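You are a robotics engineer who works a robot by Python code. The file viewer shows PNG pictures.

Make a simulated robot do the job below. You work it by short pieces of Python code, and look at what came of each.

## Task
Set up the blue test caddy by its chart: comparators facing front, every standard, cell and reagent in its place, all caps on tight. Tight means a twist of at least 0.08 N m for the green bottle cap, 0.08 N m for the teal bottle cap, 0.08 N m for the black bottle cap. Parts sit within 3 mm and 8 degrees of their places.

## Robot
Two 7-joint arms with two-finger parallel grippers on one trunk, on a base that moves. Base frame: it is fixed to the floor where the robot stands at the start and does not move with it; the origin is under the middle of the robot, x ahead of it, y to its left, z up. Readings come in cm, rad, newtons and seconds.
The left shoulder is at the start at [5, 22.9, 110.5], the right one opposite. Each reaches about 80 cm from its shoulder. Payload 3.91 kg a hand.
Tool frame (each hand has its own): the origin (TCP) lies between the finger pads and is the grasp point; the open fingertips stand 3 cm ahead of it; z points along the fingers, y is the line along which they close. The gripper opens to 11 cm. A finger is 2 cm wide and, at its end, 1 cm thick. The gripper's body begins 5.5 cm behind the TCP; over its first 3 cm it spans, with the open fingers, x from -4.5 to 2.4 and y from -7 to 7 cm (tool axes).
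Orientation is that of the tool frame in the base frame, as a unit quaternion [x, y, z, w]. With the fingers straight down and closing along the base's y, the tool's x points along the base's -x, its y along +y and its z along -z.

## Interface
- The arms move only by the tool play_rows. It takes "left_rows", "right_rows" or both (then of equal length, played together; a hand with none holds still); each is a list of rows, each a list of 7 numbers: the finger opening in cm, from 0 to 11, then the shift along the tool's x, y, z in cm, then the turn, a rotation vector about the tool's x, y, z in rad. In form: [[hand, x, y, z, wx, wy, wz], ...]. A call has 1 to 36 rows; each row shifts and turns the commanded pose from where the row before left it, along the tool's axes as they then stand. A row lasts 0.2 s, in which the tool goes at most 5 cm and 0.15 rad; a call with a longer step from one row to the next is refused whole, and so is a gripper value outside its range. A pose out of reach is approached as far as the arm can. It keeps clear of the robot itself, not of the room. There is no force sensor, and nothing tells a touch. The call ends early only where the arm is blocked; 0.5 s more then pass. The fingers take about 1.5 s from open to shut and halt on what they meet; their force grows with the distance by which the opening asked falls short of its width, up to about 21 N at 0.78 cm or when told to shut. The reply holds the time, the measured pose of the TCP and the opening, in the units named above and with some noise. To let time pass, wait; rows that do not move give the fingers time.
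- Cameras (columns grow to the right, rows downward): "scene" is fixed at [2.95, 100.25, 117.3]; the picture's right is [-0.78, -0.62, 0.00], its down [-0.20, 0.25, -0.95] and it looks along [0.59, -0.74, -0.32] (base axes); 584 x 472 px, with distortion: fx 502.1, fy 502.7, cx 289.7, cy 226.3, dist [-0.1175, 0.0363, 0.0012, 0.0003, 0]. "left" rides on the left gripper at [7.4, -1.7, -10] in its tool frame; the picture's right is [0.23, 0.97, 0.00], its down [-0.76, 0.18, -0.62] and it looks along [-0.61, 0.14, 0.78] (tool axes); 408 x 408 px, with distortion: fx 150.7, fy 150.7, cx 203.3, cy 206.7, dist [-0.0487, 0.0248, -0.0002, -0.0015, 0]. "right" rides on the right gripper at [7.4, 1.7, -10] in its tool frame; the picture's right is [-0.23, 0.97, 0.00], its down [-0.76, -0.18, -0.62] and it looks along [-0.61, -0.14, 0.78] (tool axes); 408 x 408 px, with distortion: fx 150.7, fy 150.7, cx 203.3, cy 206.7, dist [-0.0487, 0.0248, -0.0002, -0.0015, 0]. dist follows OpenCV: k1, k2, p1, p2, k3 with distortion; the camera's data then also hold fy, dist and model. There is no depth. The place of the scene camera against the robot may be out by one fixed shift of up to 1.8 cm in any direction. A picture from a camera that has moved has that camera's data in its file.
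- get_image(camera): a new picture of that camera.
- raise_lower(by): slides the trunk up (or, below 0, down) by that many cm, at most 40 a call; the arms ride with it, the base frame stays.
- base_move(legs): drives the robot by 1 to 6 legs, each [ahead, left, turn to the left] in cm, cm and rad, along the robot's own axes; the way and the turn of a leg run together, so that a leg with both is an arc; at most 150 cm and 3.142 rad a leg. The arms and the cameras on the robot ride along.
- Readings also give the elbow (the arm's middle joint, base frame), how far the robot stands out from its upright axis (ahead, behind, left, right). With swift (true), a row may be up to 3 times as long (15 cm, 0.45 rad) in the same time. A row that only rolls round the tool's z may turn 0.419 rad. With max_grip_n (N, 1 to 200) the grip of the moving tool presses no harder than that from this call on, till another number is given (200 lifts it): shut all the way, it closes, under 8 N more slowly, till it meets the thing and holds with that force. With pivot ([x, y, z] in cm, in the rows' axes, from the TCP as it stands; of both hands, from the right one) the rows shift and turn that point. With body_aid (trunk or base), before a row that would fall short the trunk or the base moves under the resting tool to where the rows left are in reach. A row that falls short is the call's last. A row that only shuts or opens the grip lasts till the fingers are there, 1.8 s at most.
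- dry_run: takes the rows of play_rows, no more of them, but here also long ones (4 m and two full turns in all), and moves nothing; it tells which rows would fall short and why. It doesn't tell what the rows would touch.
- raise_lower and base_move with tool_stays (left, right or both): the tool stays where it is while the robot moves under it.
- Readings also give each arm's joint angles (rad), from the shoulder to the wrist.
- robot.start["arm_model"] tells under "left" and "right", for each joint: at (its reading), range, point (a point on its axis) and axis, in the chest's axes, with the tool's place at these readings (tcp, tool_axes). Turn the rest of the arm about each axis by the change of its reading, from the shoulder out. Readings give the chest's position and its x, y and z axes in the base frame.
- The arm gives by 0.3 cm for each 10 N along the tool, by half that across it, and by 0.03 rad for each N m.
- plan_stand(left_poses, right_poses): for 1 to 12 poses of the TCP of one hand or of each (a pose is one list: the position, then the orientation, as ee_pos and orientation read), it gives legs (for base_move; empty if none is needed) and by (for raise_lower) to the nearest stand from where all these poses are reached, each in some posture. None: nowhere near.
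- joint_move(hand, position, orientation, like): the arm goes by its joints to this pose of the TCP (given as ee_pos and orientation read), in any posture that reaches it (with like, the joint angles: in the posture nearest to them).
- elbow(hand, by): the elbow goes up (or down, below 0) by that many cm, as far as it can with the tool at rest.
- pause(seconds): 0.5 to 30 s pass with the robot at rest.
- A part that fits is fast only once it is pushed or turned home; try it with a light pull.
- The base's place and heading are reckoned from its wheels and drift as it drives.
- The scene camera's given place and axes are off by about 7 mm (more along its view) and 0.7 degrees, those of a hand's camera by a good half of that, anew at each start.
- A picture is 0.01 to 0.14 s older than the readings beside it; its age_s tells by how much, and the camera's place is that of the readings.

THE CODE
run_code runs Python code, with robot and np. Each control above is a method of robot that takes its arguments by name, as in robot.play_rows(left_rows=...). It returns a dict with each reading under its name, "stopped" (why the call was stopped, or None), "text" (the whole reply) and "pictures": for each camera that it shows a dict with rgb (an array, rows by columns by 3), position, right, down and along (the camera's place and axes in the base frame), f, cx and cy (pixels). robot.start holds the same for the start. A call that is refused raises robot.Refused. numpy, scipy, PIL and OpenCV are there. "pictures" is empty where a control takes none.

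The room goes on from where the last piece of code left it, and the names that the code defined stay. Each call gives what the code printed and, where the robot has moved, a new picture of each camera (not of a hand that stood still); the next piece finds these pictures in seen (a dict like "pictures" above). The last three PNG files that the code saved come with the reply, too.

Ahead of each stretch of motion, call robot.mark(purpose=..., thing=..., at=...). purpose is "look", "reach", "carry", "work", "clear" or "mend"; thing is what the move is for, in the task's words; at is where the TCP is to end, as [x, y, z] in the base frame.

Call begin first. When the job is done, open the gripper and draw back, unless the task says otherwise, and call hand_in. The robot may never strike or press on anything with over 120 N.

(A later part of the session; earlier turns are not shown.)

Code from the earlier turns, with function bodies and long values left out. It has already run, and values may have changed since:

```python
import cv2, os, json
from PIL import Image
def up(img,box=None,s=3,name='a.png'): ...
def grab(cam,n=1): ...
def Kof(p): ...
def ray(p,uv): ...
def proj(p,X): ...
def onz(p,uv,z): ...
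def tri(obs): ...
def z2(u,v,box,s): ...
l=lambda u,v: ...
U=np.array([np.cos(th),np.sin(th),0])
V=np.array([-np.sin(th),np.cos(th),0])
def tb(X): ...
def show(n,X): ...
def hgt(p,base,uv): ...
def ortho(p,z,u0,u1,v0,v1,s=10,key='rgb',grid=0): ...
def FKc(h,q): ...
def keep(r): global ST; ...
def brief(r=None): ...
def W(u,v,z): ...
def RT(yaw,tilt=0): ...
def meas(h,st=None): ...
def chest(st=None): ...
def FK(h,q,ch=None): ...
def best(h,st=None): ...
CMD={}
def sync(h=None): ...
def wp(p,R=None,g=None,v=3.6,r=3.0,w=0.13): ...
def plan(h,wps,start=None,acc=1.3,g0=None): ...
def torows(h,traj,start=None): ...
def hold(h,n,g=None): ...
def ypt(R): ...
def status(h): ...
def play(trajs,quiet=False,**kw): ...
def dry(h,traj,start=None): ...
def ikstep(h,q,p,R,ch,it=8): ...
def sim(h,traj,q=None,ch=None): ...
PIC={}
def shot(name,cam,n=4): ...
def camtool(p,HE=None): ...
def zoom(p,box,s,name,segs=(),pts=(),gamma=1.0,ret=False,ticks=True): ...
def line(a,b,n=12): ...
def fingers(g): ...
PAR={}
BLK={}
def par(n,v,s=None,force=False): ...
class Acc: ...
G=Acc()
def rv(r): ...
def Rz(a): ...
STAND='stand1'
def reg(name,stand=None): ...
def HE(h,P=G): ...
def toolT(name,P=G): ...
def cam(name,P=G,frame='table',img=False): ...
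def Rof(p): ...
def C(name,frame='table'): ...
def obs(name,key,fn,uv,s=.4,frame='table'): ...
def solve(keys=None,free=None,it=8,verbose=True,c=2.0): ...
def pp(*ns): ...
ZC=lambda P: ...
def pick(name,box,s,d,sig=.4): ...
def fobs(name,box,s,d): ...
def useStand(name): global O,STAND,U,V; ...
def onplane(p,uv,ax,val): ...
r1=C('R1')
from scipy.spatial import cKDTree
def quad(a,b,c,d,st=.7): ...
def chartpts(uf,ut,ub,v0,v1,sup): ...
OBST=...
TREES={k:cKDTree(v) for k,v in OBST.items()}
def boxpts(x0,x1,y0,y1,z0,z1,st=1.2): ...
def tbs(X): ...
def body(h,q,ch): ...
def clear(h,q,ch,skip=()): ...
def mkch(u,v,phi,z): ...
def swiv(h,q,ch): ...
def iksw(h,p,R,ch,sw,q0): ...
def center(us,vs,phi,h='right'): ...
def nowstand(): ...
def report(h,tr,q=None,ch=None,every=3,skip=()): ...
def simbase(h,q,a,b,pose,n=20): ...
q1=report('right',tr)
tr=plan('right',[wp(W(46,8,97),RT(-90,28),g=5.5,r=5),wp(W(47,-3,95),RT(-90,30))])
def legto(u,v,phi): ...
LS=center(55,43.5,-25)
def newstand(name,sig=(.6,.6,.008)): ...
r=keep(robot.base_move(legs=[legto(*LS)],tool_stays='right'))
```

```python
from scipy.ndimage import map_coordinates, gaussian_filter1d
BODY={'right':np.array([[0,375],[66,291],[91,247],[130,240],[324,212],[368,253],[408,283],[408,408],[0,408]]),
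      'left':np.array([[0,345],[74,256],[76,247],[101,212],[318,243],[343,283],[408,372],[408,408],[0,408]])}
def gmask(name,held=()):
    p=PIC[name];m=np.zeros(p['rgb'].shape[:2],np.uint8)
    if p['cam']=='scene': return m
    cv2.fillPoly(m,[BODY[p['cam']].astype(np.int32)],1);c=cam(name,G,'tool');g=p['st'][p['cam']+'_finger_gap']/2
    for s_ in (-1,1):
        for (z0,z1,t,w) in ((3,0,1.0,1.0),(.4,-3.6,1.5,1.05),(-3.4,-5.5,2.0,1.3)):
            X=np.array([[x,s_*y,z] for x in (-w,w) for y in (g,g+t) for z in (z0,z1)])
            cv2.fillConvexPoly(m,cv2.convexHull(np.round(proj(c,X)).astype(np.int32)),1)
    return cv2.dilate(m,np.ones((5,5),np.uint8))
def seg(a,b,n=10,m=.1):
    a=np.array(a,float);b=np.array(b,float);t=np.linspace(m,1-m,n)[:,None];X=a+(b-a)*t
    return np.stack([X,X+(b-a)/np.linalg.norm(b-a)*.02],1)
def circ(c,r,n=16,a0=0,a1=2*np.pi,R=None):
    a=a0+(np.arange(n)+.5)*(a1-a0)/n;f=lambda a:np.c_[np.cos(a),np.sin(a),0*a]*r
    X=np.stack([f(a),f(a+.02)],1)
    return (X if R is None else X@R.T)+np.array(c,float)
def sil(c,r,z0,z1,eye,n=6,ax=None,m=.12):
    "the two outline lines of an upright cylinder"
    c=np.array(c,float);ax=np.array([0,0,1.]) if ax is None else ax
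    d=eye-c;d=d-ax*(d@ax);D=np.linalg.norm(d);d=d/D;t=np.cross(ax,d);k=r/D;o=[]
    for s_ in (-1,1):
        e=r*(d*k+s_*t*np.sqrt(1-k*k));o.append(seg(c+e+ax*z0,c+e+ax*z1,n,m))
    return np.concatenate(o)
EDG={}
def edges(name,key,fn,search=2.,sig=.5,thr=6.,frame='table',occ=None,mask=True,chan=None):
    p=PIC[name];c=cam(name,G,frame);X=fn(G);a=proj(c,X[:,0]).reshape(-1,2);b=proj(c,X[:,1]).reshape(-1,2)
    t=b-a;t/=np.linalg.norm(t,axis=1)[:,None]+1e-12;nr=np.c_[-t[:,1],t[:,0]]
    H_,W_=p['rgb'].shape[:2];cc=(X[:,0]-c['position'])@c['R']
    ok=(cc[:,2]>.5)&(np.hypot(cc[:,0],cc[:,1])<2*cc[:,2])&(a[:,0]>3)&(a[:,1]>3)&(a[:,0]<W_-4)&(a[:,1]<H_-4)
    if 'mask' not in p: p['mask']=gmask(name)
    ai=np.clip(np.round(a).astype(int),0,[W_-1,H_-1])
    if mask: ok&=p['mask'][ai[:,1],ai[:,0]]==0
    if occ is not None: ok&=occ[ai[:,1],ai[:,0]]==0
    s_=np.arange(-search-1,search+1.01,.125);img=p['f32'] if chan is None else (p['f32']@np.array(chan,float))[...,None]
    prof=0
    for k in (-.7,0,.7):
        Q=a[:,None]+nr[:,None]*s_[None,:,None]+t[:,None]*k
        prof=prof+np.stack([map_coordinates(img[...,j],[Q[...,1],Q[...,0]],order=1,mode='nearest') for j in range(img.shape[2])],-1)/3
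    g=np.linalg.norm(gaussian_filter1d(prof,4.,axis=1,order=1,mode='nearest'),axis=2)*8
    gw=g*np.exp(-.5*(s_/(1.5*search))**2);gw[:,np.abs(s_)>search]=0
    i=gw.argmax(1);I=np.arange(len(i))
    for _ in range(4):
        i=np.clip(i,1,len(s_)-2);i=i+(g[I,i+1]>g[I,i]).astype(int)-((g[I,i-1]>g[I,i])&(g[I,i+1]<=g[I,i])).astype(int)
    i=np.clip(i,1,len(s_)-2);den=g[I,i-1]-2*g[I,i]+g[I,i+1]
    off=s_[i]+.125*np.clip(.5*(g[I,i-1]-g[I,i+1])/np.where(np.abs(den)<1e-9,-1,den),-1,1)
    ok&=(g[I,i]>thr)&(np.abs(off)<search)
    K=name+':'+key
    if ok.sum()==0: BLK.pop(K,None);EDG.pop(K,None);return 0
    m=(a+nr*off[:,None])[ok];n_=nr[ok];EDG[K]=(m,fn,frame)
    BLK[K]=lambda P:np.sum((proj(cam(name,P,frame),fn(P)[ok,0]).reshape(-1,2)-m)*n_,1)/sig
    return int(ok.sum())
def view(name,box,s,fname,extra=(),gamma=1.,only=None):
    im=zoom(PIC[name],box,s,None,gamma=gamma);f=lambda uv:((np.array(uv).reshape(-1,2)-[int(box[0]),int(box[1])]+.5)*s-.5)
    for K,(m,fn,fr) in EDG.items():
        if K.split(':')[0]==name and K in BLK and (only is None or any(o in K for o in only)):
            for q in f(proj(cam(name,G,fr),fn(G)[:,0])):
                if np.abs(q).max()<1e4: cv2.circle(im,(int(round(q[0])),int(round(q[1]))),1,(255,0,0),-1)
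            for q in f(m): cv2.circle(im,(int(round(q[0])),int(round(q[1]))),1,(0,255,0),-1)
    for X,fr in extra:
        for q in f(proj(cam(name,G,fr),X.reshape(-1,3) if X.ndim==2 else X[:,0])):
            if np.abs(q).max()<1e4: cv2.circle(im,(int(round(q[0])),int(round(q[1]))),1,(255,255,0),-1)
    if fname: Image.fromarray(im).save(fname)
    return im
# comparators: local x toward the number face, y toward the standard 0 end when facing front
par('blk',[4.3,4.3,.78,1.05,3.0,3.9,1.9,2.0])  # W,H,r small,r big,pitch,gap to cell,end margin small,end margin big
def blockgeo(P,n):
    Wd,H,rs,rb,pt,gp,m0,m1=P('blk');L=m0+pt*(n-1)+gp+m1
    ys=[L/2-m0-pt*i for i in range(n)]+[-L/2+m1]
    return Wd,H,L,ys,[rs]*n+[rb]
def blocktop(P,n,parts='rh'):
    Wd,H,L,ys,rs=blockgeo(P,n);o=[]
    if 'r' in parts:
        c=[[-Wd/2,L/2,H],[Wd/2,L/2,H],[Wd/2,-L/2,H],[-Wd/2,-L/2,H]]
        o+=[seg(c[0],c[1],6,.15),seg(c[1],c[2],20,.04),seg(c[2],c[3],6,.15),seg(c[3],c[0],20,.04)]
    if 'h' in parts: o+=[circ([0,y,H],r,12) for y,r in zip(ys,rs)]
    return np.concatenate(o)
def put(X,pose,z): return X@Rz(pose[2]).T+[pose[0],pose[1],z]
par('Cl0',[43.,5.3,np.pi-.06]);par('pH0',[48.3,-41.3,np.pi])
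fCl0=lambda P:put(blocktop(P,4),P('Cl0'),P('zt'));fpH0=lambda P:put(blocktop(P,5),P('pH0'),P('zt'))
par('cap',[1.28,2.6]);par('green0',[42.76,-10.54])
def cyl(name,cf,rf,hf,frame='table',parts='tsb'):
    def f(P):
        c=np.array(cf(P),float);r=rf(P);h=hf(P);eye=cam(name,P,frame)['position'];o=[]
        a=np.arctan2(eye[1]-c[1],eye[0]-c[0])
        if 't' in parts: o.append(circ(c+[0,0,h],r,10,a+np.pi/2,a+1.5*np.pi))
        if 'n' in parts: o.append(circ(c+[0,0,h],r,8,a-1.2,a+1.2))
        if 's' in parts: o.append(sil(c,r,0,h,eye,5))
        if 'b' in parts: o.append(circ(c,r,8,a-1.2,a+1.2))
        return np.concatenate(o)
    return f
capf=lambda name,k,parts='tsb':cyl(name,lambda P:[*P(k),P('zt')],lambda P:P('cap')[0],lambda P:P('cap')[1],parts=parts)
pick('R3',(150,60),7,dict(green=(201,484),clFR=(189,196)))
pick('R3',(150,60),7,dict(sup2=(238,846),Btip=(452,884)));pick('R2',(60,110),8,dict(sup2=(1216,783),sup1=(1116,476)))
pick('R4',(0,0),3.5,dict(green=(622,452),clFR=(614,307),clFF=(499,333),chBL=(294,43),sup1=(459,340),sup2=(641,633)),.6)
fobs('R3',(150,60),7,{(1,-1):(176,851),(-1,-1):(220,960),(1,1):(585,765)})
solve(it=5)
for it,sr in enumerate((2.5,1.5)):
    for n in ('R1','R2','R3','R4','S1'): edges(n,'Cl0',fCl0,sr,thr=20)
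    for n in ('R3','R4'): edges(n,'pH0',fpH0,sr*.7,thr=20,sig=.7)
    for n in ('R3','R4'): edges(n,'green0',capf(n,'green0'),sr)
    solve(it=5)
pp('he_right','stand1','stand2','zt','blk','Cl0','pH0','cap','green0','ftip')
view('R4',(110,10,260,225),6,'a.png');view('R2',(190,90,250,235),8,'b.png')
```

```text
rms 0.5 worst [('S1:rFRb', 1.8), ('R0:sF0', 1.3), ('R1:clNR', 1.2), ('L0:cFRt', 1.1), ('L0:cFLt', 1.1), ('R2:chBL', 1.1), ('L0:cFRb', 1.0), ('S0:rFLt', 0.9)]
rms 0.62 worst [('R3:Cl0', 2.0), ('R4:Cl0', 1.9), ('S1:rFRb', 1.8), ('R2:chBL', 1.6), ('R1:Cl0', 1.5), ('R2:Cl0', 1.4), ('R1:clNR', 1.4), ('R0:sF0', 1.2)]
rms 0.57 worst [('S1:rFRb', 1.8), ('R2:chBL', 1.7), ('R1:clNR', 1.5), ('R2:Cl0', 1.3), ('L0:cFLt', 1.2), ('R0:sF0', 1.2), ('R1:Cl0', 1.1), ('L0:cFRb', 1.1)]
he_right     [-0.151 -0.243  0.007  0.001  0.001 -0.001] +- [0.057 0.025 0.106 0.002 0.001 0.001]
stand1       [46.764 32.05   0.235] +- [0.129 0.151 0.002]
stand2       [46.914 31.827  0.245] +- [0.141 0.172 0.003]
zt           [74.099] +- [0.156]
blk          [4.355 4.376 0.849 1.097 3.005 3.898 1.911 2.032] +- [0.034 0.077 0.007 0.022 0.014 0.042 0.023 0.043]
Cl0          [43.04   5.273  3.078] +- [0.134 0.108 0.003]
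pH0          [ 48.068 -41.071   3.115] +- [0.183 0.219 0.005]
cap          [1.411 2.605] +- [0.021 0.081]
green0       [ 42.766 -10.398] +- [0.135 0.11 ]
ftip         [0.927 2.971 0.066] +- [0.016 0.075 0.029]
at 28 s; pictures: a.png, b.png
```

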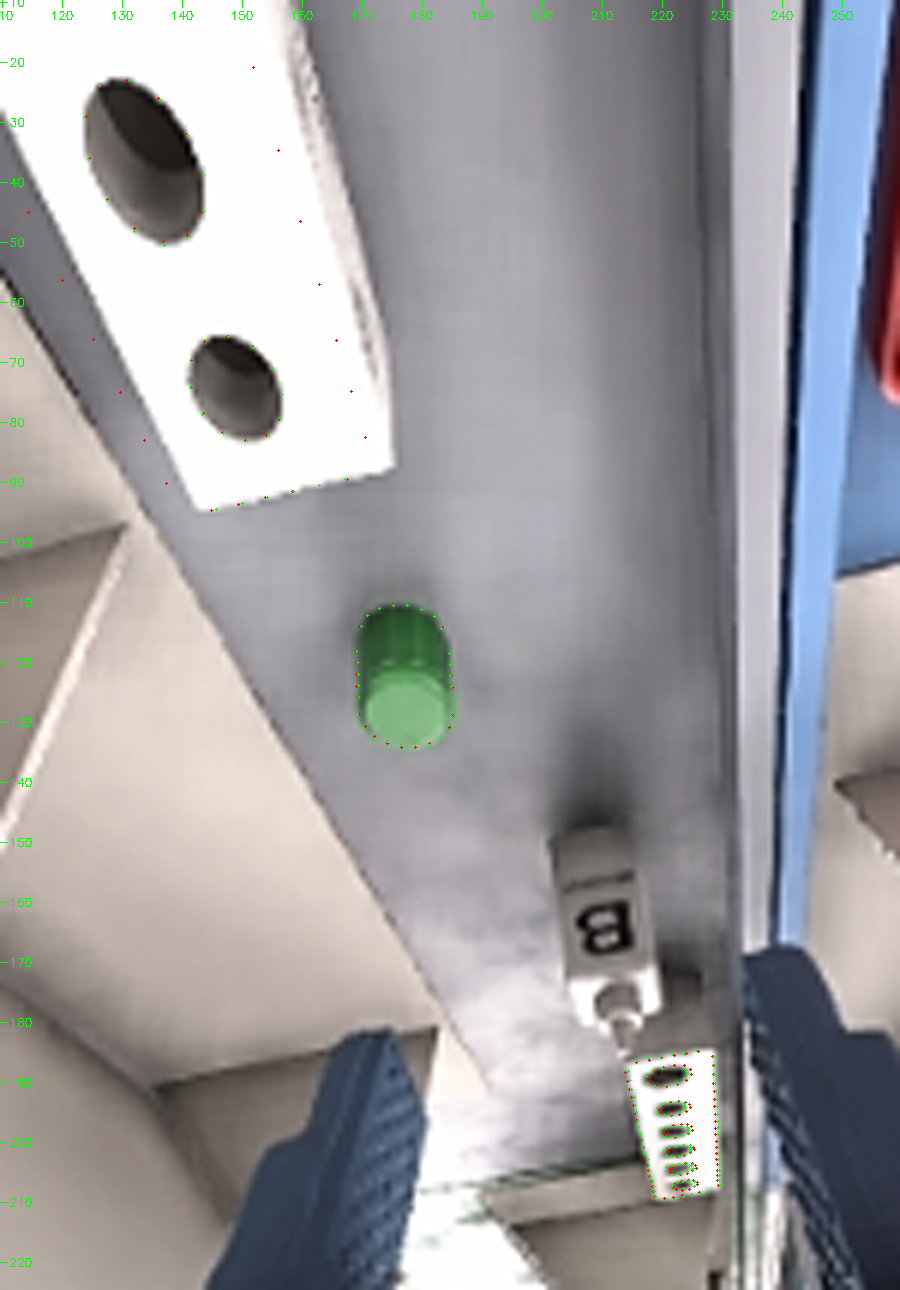

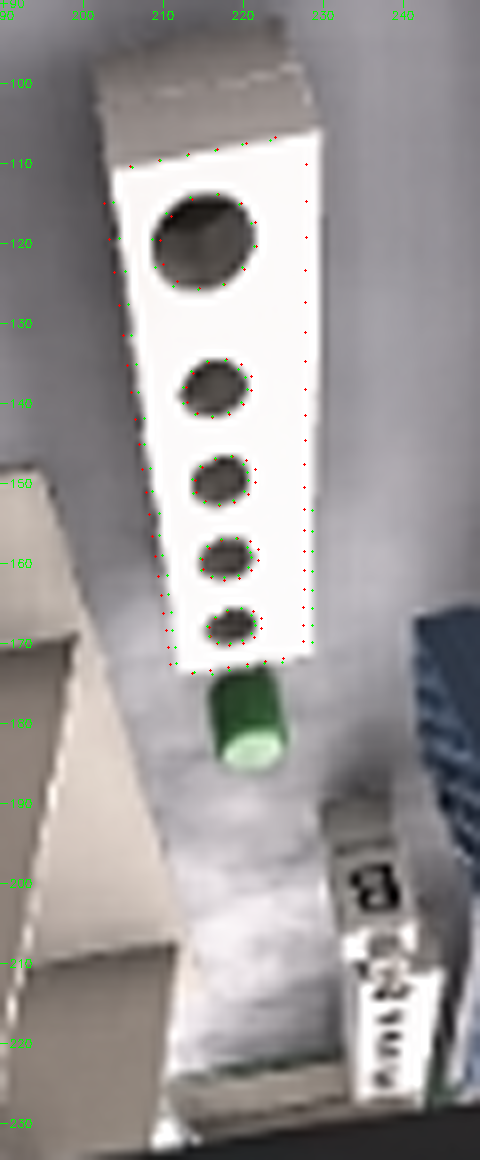

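```python
par('hoff',-.3)
def blocktop(P,n,parts='rh'):
    Wd,H,L,ys,rs=blockgeo(P,n);o=[]
    if 'r' in parts:
        c=[[-Wd/2,L/2,H],[Wd/2,L/2,H],[Wd/2,-L/2,H],[-Wd/2,-L/2,H]]
        o+=[seg(c[0],c[1],6,.15),seg(c[1],c[2],20,.04),seg(c[2],c[3],6,.15),seg(c[3],c[0],20,.04)]
    if 'h' in parts: o+=[circ([P('hoff'),y,H],r,12) for y,r in zip(ys,rs)]
    return np.concatenate(o)
# local frame when facing front: x = +u (away from the front), y = +v (standard 0 at +y, cell at -y)
PAR['hoff']['v'][:]=.3;PAR['Cl0']['v'][0]+=.28;PAR['pH0']['v'][0]+=.1
par('bot',[3.0,6.6,9.2,.85,1.1]) # width, body height, tip height, neck radius, neck height
def boxedges(w,d,h,eye,which='vt',n=8):
    "edges of an upright box (centred, base at 0) seen from eye (local)"
    c=np.array([[w,d],[-w,d],[-w,-d],[w,-d]])/2;nr=np.array([[0,1],[-1,0],[0,-1],[1,0]]);o=[]
    vis=[(eye[:2]-c[i])@nr[i]>0 for i in range(4)]
    return c,vis
def botf(name,posef,zf,which='otb',frame='table'):
    def loc(P):
        ps=posef(P);return Rz(-ps[2])@(cam(name,P,frame)['position']-[ps[0],ps[1],zf(P)])
    c,vis=boxedges(G('bot')[0],G('bot')[0],0,loc(G))
    def f(P):
        w,h=P('bot')[:2];c=np.array([[w,w],[-w,w],[-w,-w],[w,-w]])/2;o=[]
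        for i in range(4):
            j=(i+1)%4
            if 'o' in which and vis[i]!=vis[i-1]: o.append(seg([*c[i],0],[*c[i],h],10))
            if 'm' in which and vis[i] and vis[i-1]: o.append(seg([*c[i],0],[*c[i],h],10))
            if 't' in which and vis[i]: o.append(seg([*c[i],h],[*c[j],h],6,.15))
            if 'T' in which and not vis[i]: o.append(seg([*c[i],h],[*c[j],h],6,.15))
            if 'b' in which and vis[i]: o.append(seg([*c[i],0],[*c[j],0],6,.15))
        return put(np.concatenate(o),posef(P),zf(P))
    return f
par('B0',[46.9,-21.2,0.]);par('A0',[10.0,19.8,.5])
ZTf=lambda P:P('zt')
BLK.pop('R3:Btip');obs('R3','Btip',lambda P:[*P('B0')[:2],P('zt')+P('bot')[2]],z2(452,884,(150,60),7),1.)
obs('S1','Atip2',lambda P:[*P('A0')[:2],P('zt')+P('bot')[2]],z2(1314,850,(80,205),9),.6)
solve(it=4,verbose=False)
for it,sr in enumerate((2.5,1.5,1.2)):
    for n in ('R1','R2','R3','R4','S1'): edges(n,'Cl0',fCl0,sr,thr=20)
    for n in ('R3','R4'): edges(n,'pH0',fpH0,sr*.7,thr=20,sig=.7)
    for n in ('R2','R3','R4'): edges(n,'B0',botf(n,lambda P:P('B0'),ZTf),sr,thr=5)
    for n in ('S1','L0','R2'): edges(n,'A0',botf(n,lambda P:P('A0'),ZTf,'otbm' if n!='S1' else 'otb'),sr,thr=6,sig=.7)
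    solve(it=4,verbose=it==2)
pp('he_right','stand2','zt','blk','hoff','Cl0','pH0','cap','green0','bot','A0','B0')
a=view('R4',(190,135,240,215),12,None);b=view('S1',(205,290,255,370),12,None);Image.fromarray(np.hstack([a,b])).save('a.png')
a=view('R2',(0,80,50,160),12,None);b=view('L0',(220,170,270,250),12,None);Image.fromarray(np.hstack([a,b])).save('b.png')
```

```text
rms 0.57 worst [('S1:rFRb', 1.8), ('L0:cFLt', 1.7), ('R2:sF0', 1.5), ('L0:cBLt', 1.4), ('R2:chBL', 1.2), ('R0:sF0', 1.1), ('R1:clNR', 1.1), ('R2:cFLt', 1.1)]
he_right     [-0.145 -0.259  0.05  -0.001  0.002 -0.002] +- [0.054 0.024 0.105 0.002 0.001 0.001]
stand2       [47.049 31.768  0.244] +- [0.139 0.161 0.003]
zt           [74.101] +- [0.15]
blk          [4.462 4.338 0.847 1.106 3.01  3.915 1.905 2.014] +- [0.022 0.068 0.007 0.02  0.014 0.04  0.022 0.042]
hoff         [0.414] +- [0.012]
Cl0          [43.317  5.296  3.079] +- [0.132 0.102 0.003]
pH0          [ 48.1   -41.196   3.112] +- [0.179 0.21  0.005]
cap          [1.41  2.603] +- [0.021 0.08 ]
green0       [ 42.65  -10.355] +- [0.132 0.105]
bot          [3.228 6.801 9.291 0.85  1.1  ] +- [ 0.026  0.046  0.102 50.    50.   ]
A0           [ 9.839 19.944  0.462] +- [0.071 0.071 0.009]
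B0           [ 46.821 -21.369   0.008] +- [0.151 0.136 0.012]
at 28 s; pictures: a.png, b.png
```

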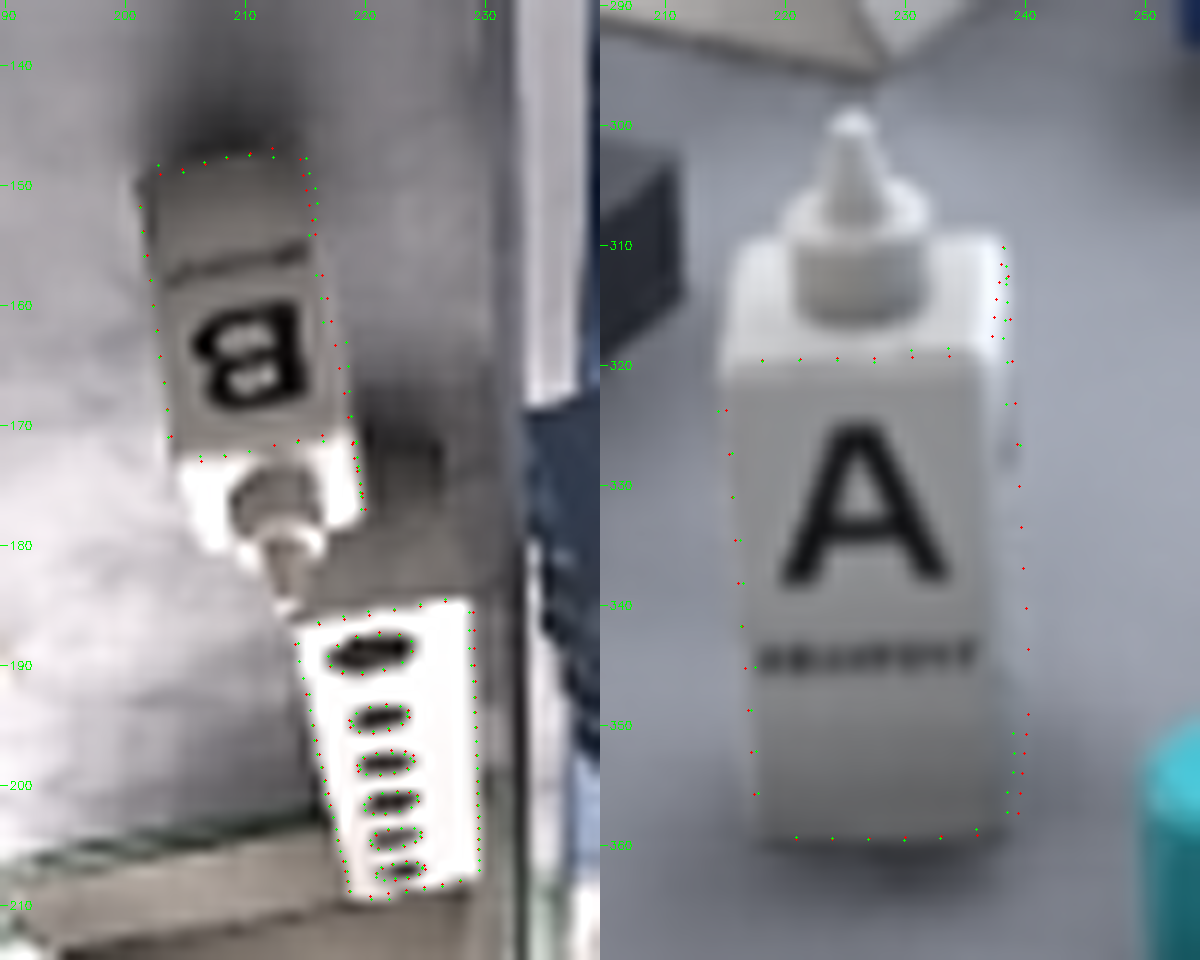

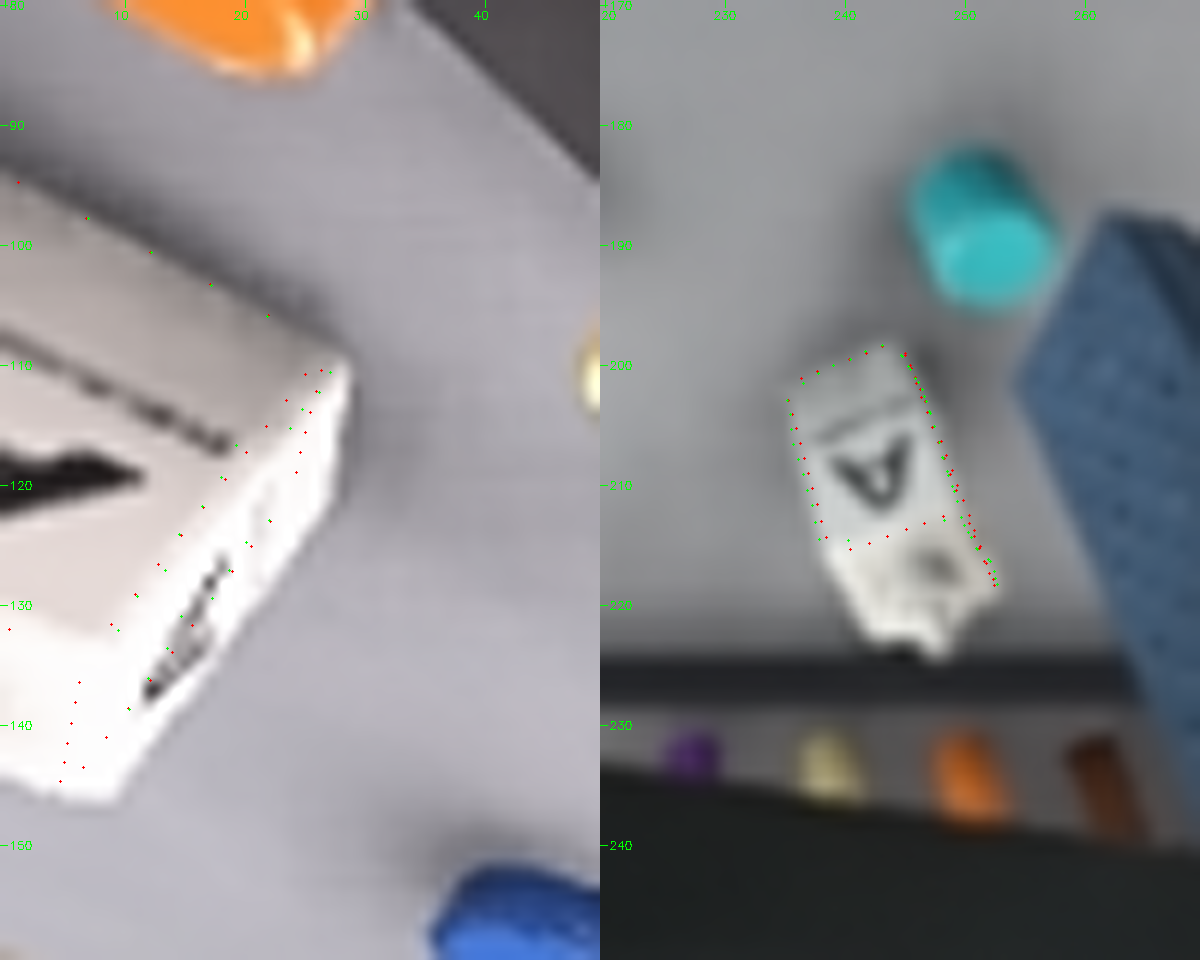

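```python
BLK.pop('R2:A0');BLK.pop('L0:A0')
cor=lambda P,k,sx,sy,top:put(np.array([sx*P('bot')[0]/2,sy*P('bot')[0]/2,top*P('bot')[1]]),P(k),P('zt'))
obs('R2','Ac1',lambda P:cor(P,'A0',1,1,0),z2(348,357,(0,80),12),1.)
obs('R2','Ac2',lambda P:cor(P,'A0',1,-1,0),z2(331,497,(0,80),12),1.)
obs('R2','Ac3',lambda P:cor(P,'A0',1,-1,1),z2(115,802,(0,80),12),1.)
solve(it=5);pp('he_right','stand2','zt','bot','A0','B0');useStand('stand2')
Bp=G('B0');RB=RT(-90+np.degrees(Bp[2]),30);pg=W(Bp[0],Bp[1]+.7,G('zt')+6.5)
tr=plan('right',[wp(W(47,-12.5,90.5),RB,r=5),wp(pg-RB[:,2]*6.0,v=2.5)])
q=report('right',tr)
report('right',plan('right',[wp(pg)],start=tr[-1][:2]),q)
print(dry('right',tr+plan('right',[wp(pg)],start=tr[-1][:2])))
```

```text
rms 2.74 worst [('R2:Ac1', 31.0), ('R2:Ac2', 8.7), ('R2:Ac3', 8.4), ('S1:rFRb', 1.8), ('R0:sF0', 1.3), ('R2:chBL', 1.2), ('R1:clNR', 1.1), ('L0:cFLt', 1.1)]
he_right     [-0.135 -0.265  0.011 -0.     0.002 -0.003] +- [0.054 0.024 0.105 0.002 0.001 0.001]
stand2       [47.045 31.733  0.245] +- [0.139 0.162 0.003]
zt           [74.092] +- [0.152]
bot          [3.29  6.798 9.27  0.85  1.1  ] +- [ 0.033  0.046  0.103 50.    50.   ]
A0           [ 9.906 19.832  0.506] +- [0.078 0.085 0.02 ]
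B0           [ 46.823 -21.384  -0.003] +- [0.151 0.139 0.013]
  2 [47.  -7.5 92.9] [ 1.65  2.18 -1.63  1.75  1.17 -1.19  0.77] 0.0 (4.4, 'grip/nb') [ 29.  26. 109.]
  5 [ 46.9 -14.4  88.7] [ 1.69  1.99 -1.79  1.4   1.23 -1.02  0.65] 0.0 (4.1, 'grip/nb') [ 33.  22. 109.]
  8 [ 46.8 -17.7  85.8] [ 1.72  1.87 -1.94  1.18  1.33 -0.89  0.58] 0.0 (3.7, 'fore/chart') [ 36.  19. 109.]
  min clearance (3.7, 'fore/chart') max err 0.0
  2 [ 46.8 -19.7  82.3] [ 1.74  1.74 -2.15  0.99  1.52 -0.73  0.5 ] 0.0 (3.8, 'fore/chart') [ 39.  17. 109.]
  4 [ 46.8 -20.7  80.6] [ 1.73  1.66 -2.29  0.89  1.7  -0.64  0.43] 0.0 (4.4, 'fore/chart') [ 41.  16. 109.]
  min clearance (3.6, 'fore/chart') max err 0.0
every row is in reach
at 28 s; pictures: scene
```

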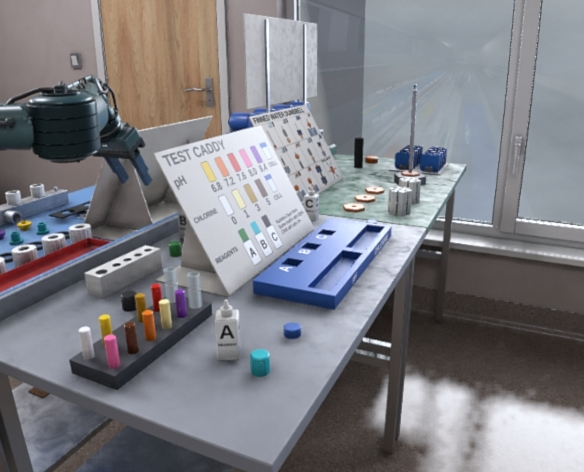

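```python
obs('R2','Ac1',lambda P:cor(P,'A0',1,-1,0),z2(348,357,(0,80),12),1.)
obs('R2','Ac2',lambda P:cor(P,'A0',-1,-1,0),z2(331,497,(0,80),12),1.)
obs('R2','Ac3',lambda P:cor(P,'A0',-1,-1,1),z2(115,802,(0,80),12),1.)
solve(it=5);pp('bot','A0','B0');useStand('stand2')
play({'right':tr})
shot('R5','right');reg('R5')
view('R5',(120,60,300,240),7,'a.png',extra=[(botf('R5',lambda P:P('B0'),ZTf,'otbT')(G),'table'),(fpH0(G),'table'),(capf('R5','green0')(G),'table')])
```

```text
rms 0.52 worst [('S1:rFRb', 1.7), ('R0:sF0', 1.3), ('R2:chBL', 1.2), ('R1:clNR', 1.1), ('L0:cFRb', 1.1), ('L0:cFLt', 1.1), ('L0:cFRt', 1.1), ('S0:rFLt', 1.0)]
bot          [3.298 6.79  9.263 0.85  1.1  ] +- [ 0.031  0.046  0.102 50.    50.   ]
A0           [ 9.925 19.811  0.515] +- [0.076 0.081 0.017]
B0           [ 46.813 -21.402  -0.005] +- [0.151 0.138 0.012]
right t=29.8 tcp [ 46.71 -17.58  85.81] yaw/tilt/roll [-90.2  30.   -0.2] gap 5.51 | err [-0.11  0.11  0.02] [-1.  3. -0.] | elbow [ 36.  19. 109.] q [1.714, 1.869, -1.936, 1.189, 1.326, -0.887, 0.586] chest z 110.65
at 30 s; pictures: scene, right, a.png
```

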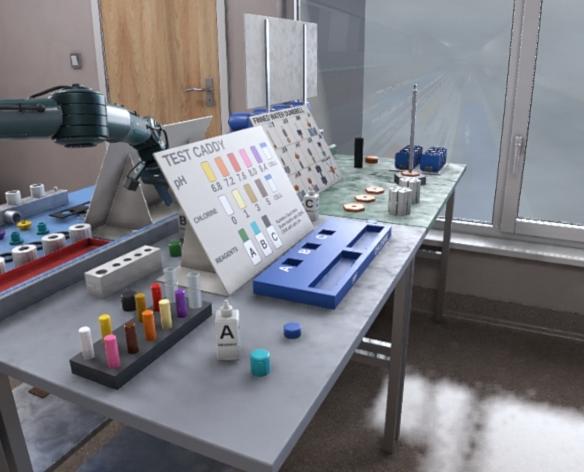

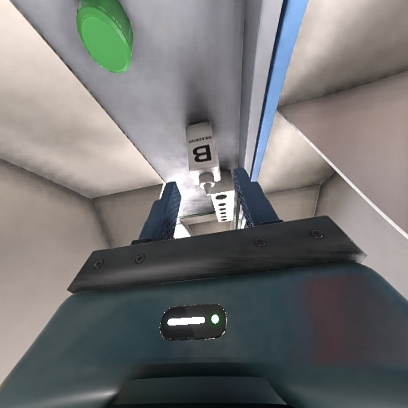

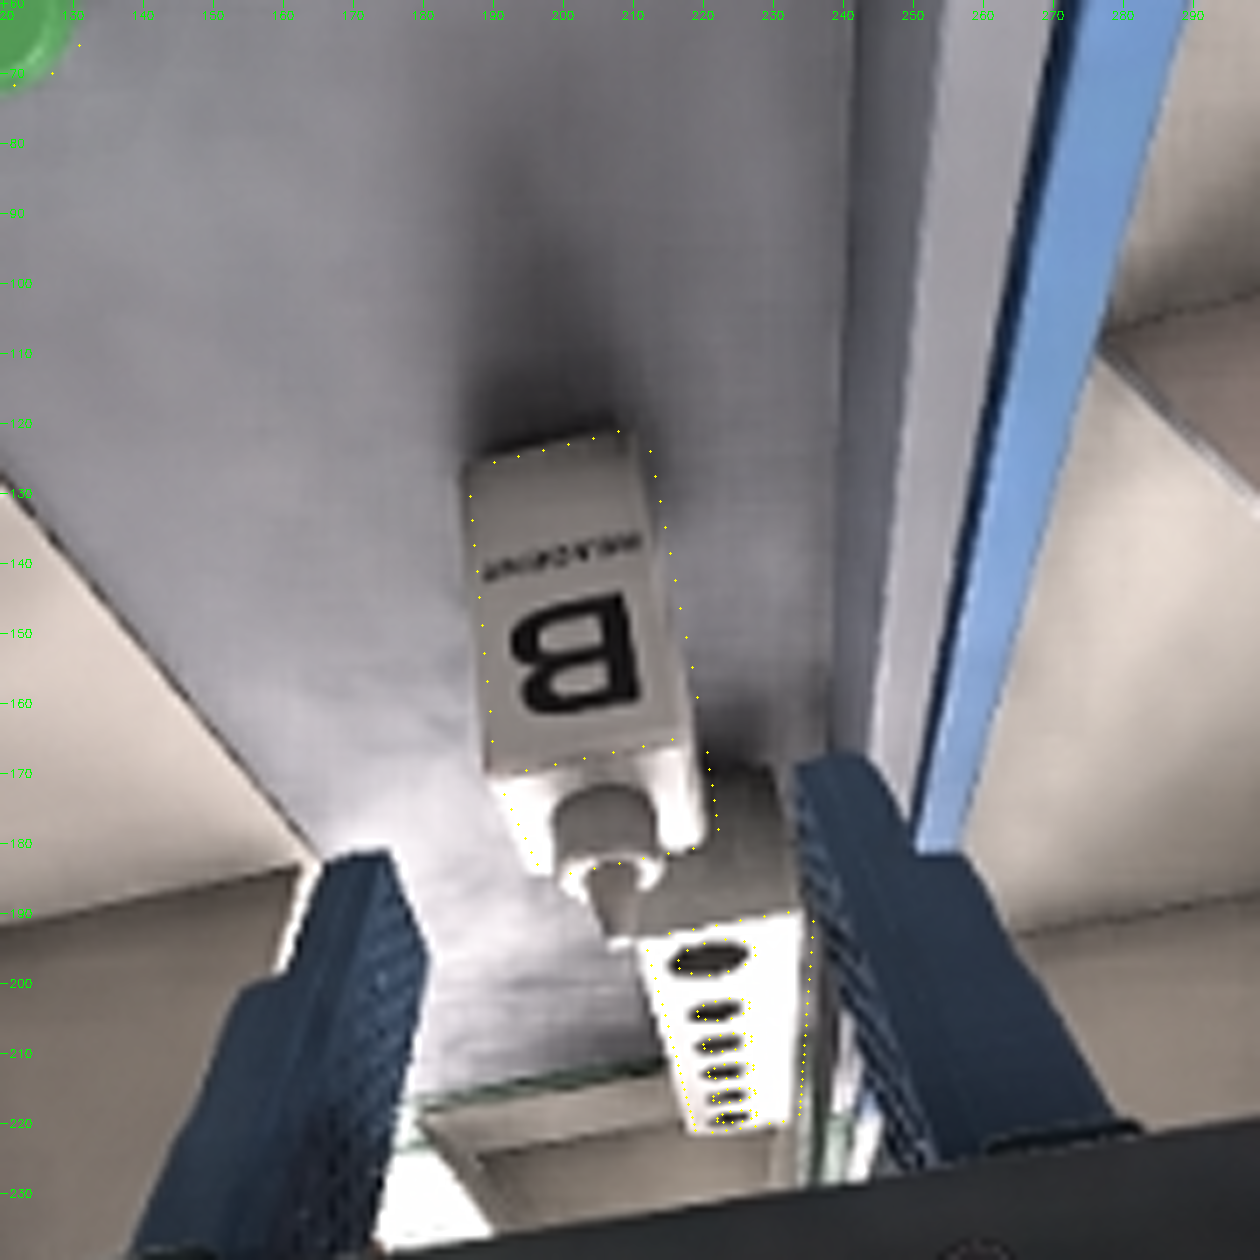

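```python
pick('R5',(120,60),7,dict(sup2=(300,866)),.6)
for it,sr in enumerate((3,1.5,1.2)):
    edges('R5','pH0',fpH0,sr*.7,thr=20,sig=.7);edges('R5','B0',botf('R5',lambda P:P('B0'),ZTf),sr,thr=5)
    edges('R5','green0',capf('R5','green0','ts'),sr*1.5,sig=1.)
    solve(it=4,verbose=it==2)
pp('he_right','stand2','n_R4','n_R5','zt','blk','pH0','cap','green0','bot','B0');useStand('stand2')
a=view('R5',(170,110,250,230),8,None);b=view('R5',(65,0,145,120),8,None);Image.fromarray(np.hstack([a,b])).save('a.png')
print(toolT('R5')[0],tb(CMD['right'][0]))
```

```text
rms 0.53 worst [('S1:rFRb', 1.6), ('R0:sF0', 1.2), ('R2:chBL', 1.2), ('L0:cFRb', 1.2), ('L0:cFLt', 1.2), ('R1:clNR', 1.1), ('L0:cFRt', 1.1), ('R2:Ac3', 1.1)]
he_right     [-0.134 -0.255  0.02  -0.001  0.002 -0.003] +- [0.05  0.024 0.1   0.001 0.001 0.001]
stand2       [46.964 31.831  0.243] +- [0.121 0.139 0.003]
n_R4         [-0.072 -0.004 -0.023 -0.     0.001 -0.002] +- [0.039 0.043 0.037 0.001 0.001 0.001]
n_R5         [ 0.074  0.002 -0.014 -0.    -0.     0.001] +- [0.039 0.043 0.037 0.001 0.001 0.001]
zt           [74.104] +- [0.122]
blk          [4.461 4.34  0.847 1.105 3.01  3.914 1.905 2.018] +- [0.02  0.061 0.006 0.019 0.013 0.039 0.022 0.041]
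pH0          [ 48.08  -41.126   3.111] +- [0.161 0.183 0.004]
cap          [1.405 2.612] +- [0.015 0.069]
green0       [ 42.638 -10.323] +- [0.118 0.1  ]
bot          [3.299 6.863 9.291 0.85  1.1  ] +- [ 0.023  0.036  0.1   50.    50.   ]
B0           [ 46.813 -21.321  -0.011] +- [0.133 0.121 0.01 ]
[ 46.9  -17.55  85.8 ] [ 46.94 -17.67  85.79]
at 30 s; pictures: a.png
```

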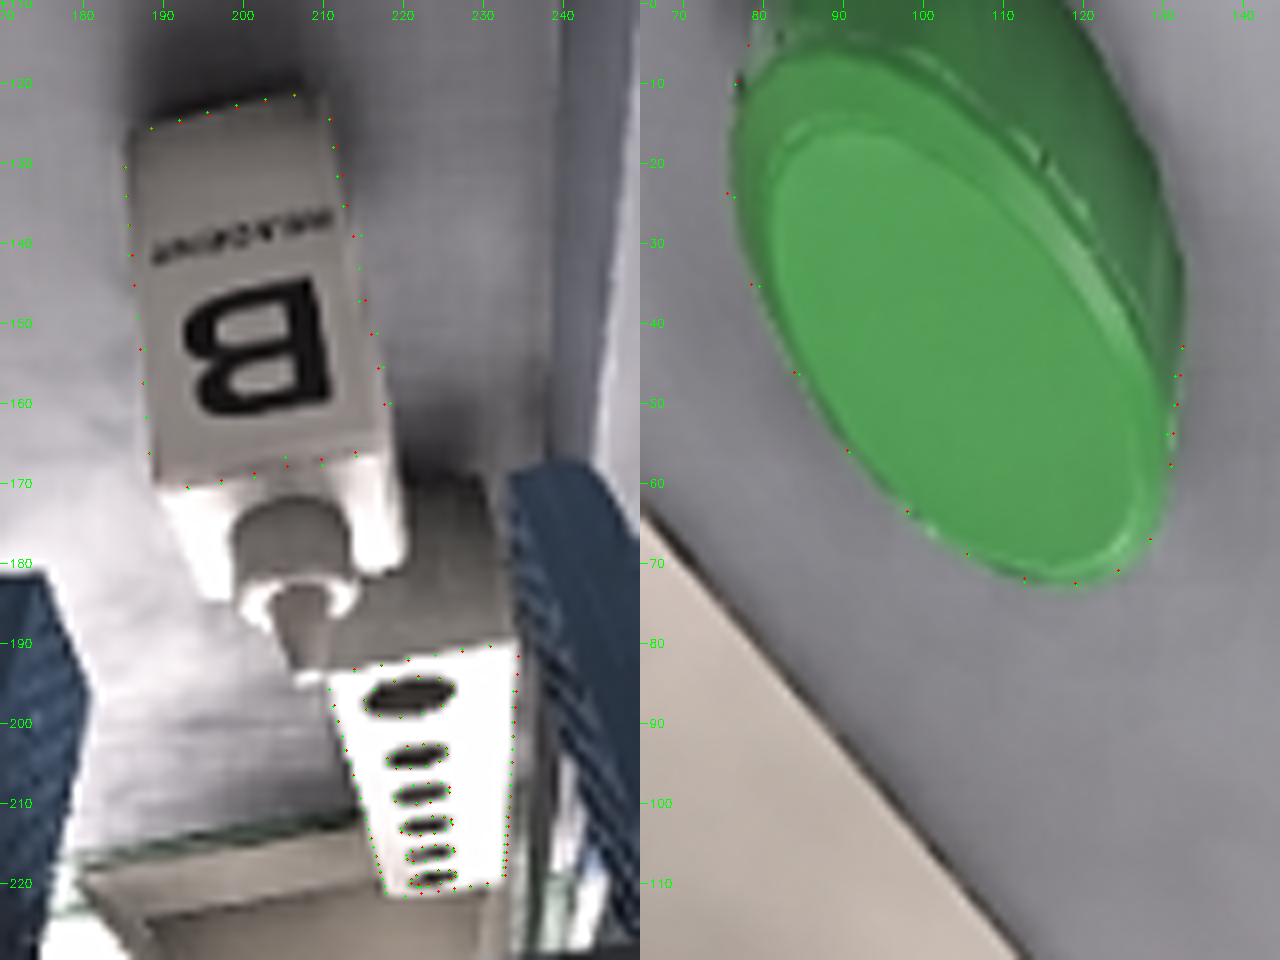

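```python
Bp=G('B0');RB=RT(-90+np.degrees(Bp[2]),30);pg=W(Bp[0],Bp[1]+.7,G('zt')+6.5)
tr=plan('right',[wp(pg,RB,v=2)])
tr+= [(pg,RB,5.5),(pg,RB,0.)]
play({'right':tr},max_grip_n=14)
shot('R6','right');reg('R6')
view('R6',(120,60,300,240),7,'a.png',extra=[(botf('R6',lambda P:P('B0'),ZTf,'otbT')(G),'table'),(fpH0(G),'table')])
```

```text
right t=32.4 tcp [ 46.72 -20.54  80.66] yaw/tilt/roll [-90.7  30.1  -0.1] gap 3.39 | err [-0.09  0.08  0.05] [-2.  1. -1.] | elbow [ 41.  16. 109.] q [1.702, 1.667, -2.264, 0.899, 1.686, -0.642, 0.459] chest z 110.65
at 32 s; pictures: scene, right, a.png
```

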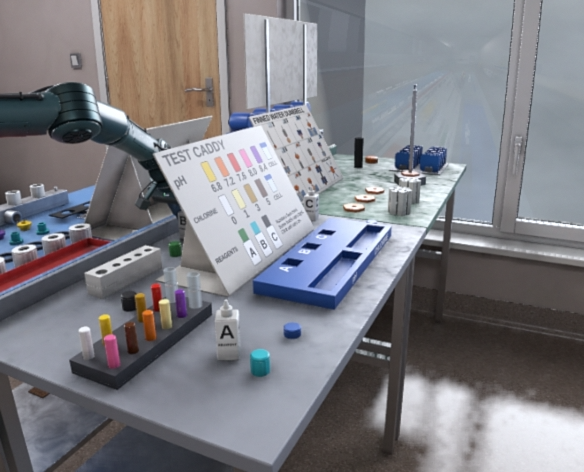

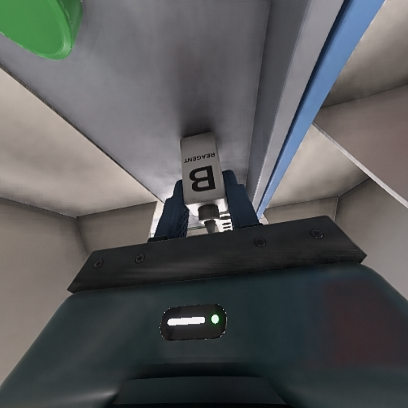

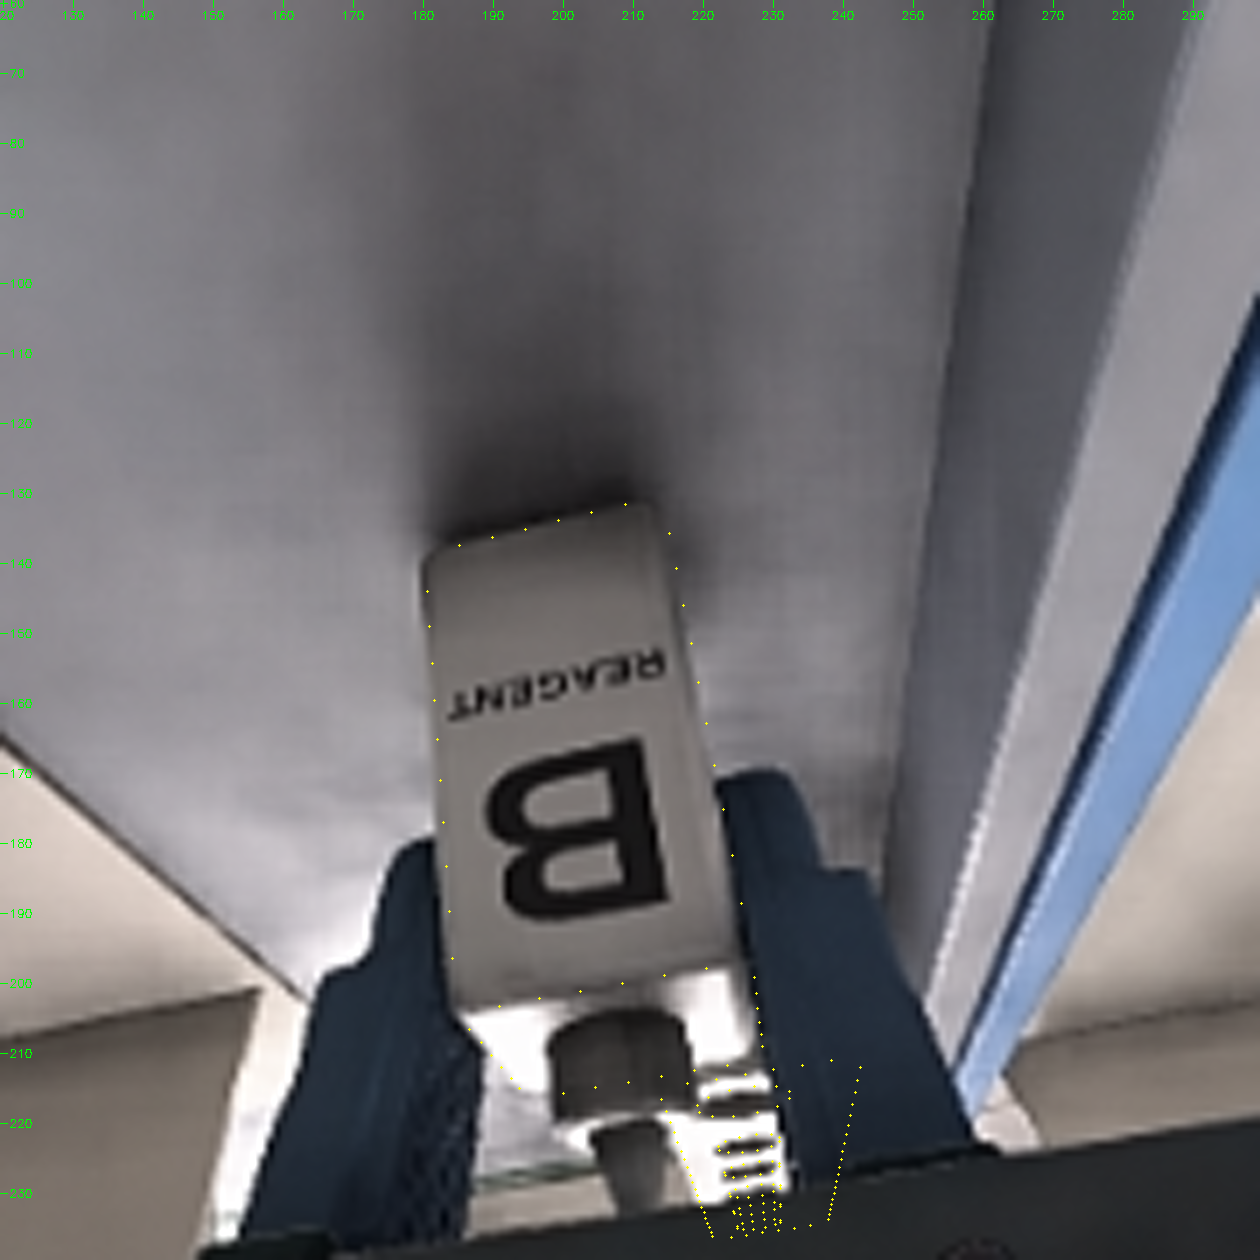

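```python
CS=center(15,43.5,-25)+(110.5,)
tr=plan('right',[wp(pg+[0,0,5],v=2.5,r=3),wp(W(47,-14,109.5),RT(-90,30))])
q=report('right',tr)
ch=mkch(*CS);p,R,_,_=FK('right',q,ch);print(tb(p))
for us in (45,35,25): print(us,clear('right',q,mkch(*center(us,43.5,-25),110.5)))
pB=W(13.2,-20.4,81.2);RA=RT(29.5-90);pA=W(9.9,19.8,81)
tr2=plan('right',[wp(pB+[0,0,6]),wp(pB,r=0),wp(pB-R[:,2]*8),wp(pA+[0,0,9],RA),wp(pA,r=0),wp(pA+[0,0,6]),wp(W(13.2,-11,87),RT(-90)),wp(W(13.2,-11,81.5))],start=(p,R))
report('right',tr2,q,ch,every=4)
```

```text
2 [ 46.8 -20.5  85.3] [ 1.76  1.75 -2.04  0.98  1.47 -0.83  0.47] 0.0 (4.5, 'fore/chart') [ 39.  17. 109.]
  5 [ 46.9 -18.1  94.6] [ 1.78  1.88 -1.66  1.19  1.23 -1.18  0.49] 0.0 (4.1, 'grip/nb') [ 36.  19. 109.]
  8 [ 47.  -15.4 104.5] [ 1.8   1.88 -1.34  1.3   1.13 -1.51  0.45] 0.0 (8.6, 'grip/nb') [ 36.  19. 109.]
  11 [ 47.  -14.  109.5] [ 1.81  1.84 -1.17  1.3   1.07 -1.68  0.42] 0.0 (11.9, 'elbow/chart') [ 37.  19. 110.]
  min clearance (4.1, 'grip/nb') max err 0.0
[  6.95 -13.96 109.35]
45 (12.2, 'cam/chart')
35 (12.6, 'grip/chart')
25 (17.0, 'grip/chart')
  3 [  9.4 -16.5 100.8] [ 1.77  1.86 -1.46  1.29  1.16 -1.39  0.52] 0.0 (18.5, 'grip/chart') [ -4.  19. 109.]
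  7 [ 13.  -20.1  87.5] [ 1.68  1.69 -1.9   1.07  1.36 -0.93  0.63] 0.0 (8.7, 'grip/chart') [  0.  16. 110.]
  11 [ 13.1 -15.9  87.6] [ 1.7   1.82 -1.86  1.33  1.23 -1.01  0.76] 0.0 (8.7, 'grip/chart') [ -3.  18. 109.]
  15 [11.9 -1.8 88.9] [ 1.66  2.14 -1.72  1.85  1.28 -1.28  0.68] 0.0 (11.3, 'grip/chart') [-10.  25. 109.]
  19 [10.6 12.3 89.6] [ 1.6   2.4  -1.66  2.26  1.44 -1.46  0.59] 0.0 (14.8, 'grip/chart') [-14.  32. 110.]
  23 [ 9.9 19.8 82.1] [ 1.6   2.48 -1.98  2.39  1.26 -1.32  0.57] 0.0 (18.3, 'grip/chart') [-15.  35. 109.]
  27 [10.8 11.5 87. ] [ 1.61  2.31 -1.75  2.15  1.47 -1.47  0.6 ] 0.0 (12.4, 'grip/chart') [-13.  30. 109.]
  31 [12.3 -2.6 87. ] [ 1.66  1.95 -1.76  1.55  1.54 -1.47  0.59] 0.0 (9.5, 'grip/chart') [ -6.  21. 109.]
  35 [ 13.2 -11.   82.1] [ 1.62  1.64 -1.98  1.01  1.76 -1.27  0.48] 0.0 (6.8, 'grip/chart') [  2.  15. 110.]
  36 [ 13.2 -11.   81.5] [ 1.61  1.63 -1.99  1.    1.79 -1.25  0.47] 0.0 (6.5, 'grip/chart') [  2.  15. 110.]
  min clearance (5.7, 'grip/chart') max err 0.0
at 32 s; pictures: none, as the robot has not moved
```

```python
robot.mark(purpose='carry',thing='reagent bottle B',at=list(W(13.2,-20.4,81.2)))
tr=plan('right',[wp(pg+[0,0,5],v=2.5,r=3),wp(W(47,-16.5,99),r=5),wp(W(49.5,-15.5,109.5),RT(-90,30))])
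play({'right':tr})
shot('R7','right');reg('R7')
print(nowstand(),legto(*CS[:3]))
view('R7',(60,0,340,240),5,'a.png')
```

```text
right t=35.2 tcp [ 49.38 -15.4  109.57] yaw/tilt/roll [-90.1  30.    0. ] gap 3.38 | err [-0.12  0.1   0.07] [ 1. -1. -2.] | elbow [ 38.  17. 111.] q [1.74, 1.768, -1.134, 1.239, 1.061, -1.658, 0.442] chest z 110.62
(np.float64(60.51216826522448), np.float64(66.25338656211156), np.float64(-25.225406177076675), np.float64(110.62)) [-36.59863575535955, -17.027879672942397, 0.00393407994432134]
at 35 s; pictures: scene, right, a.png
```

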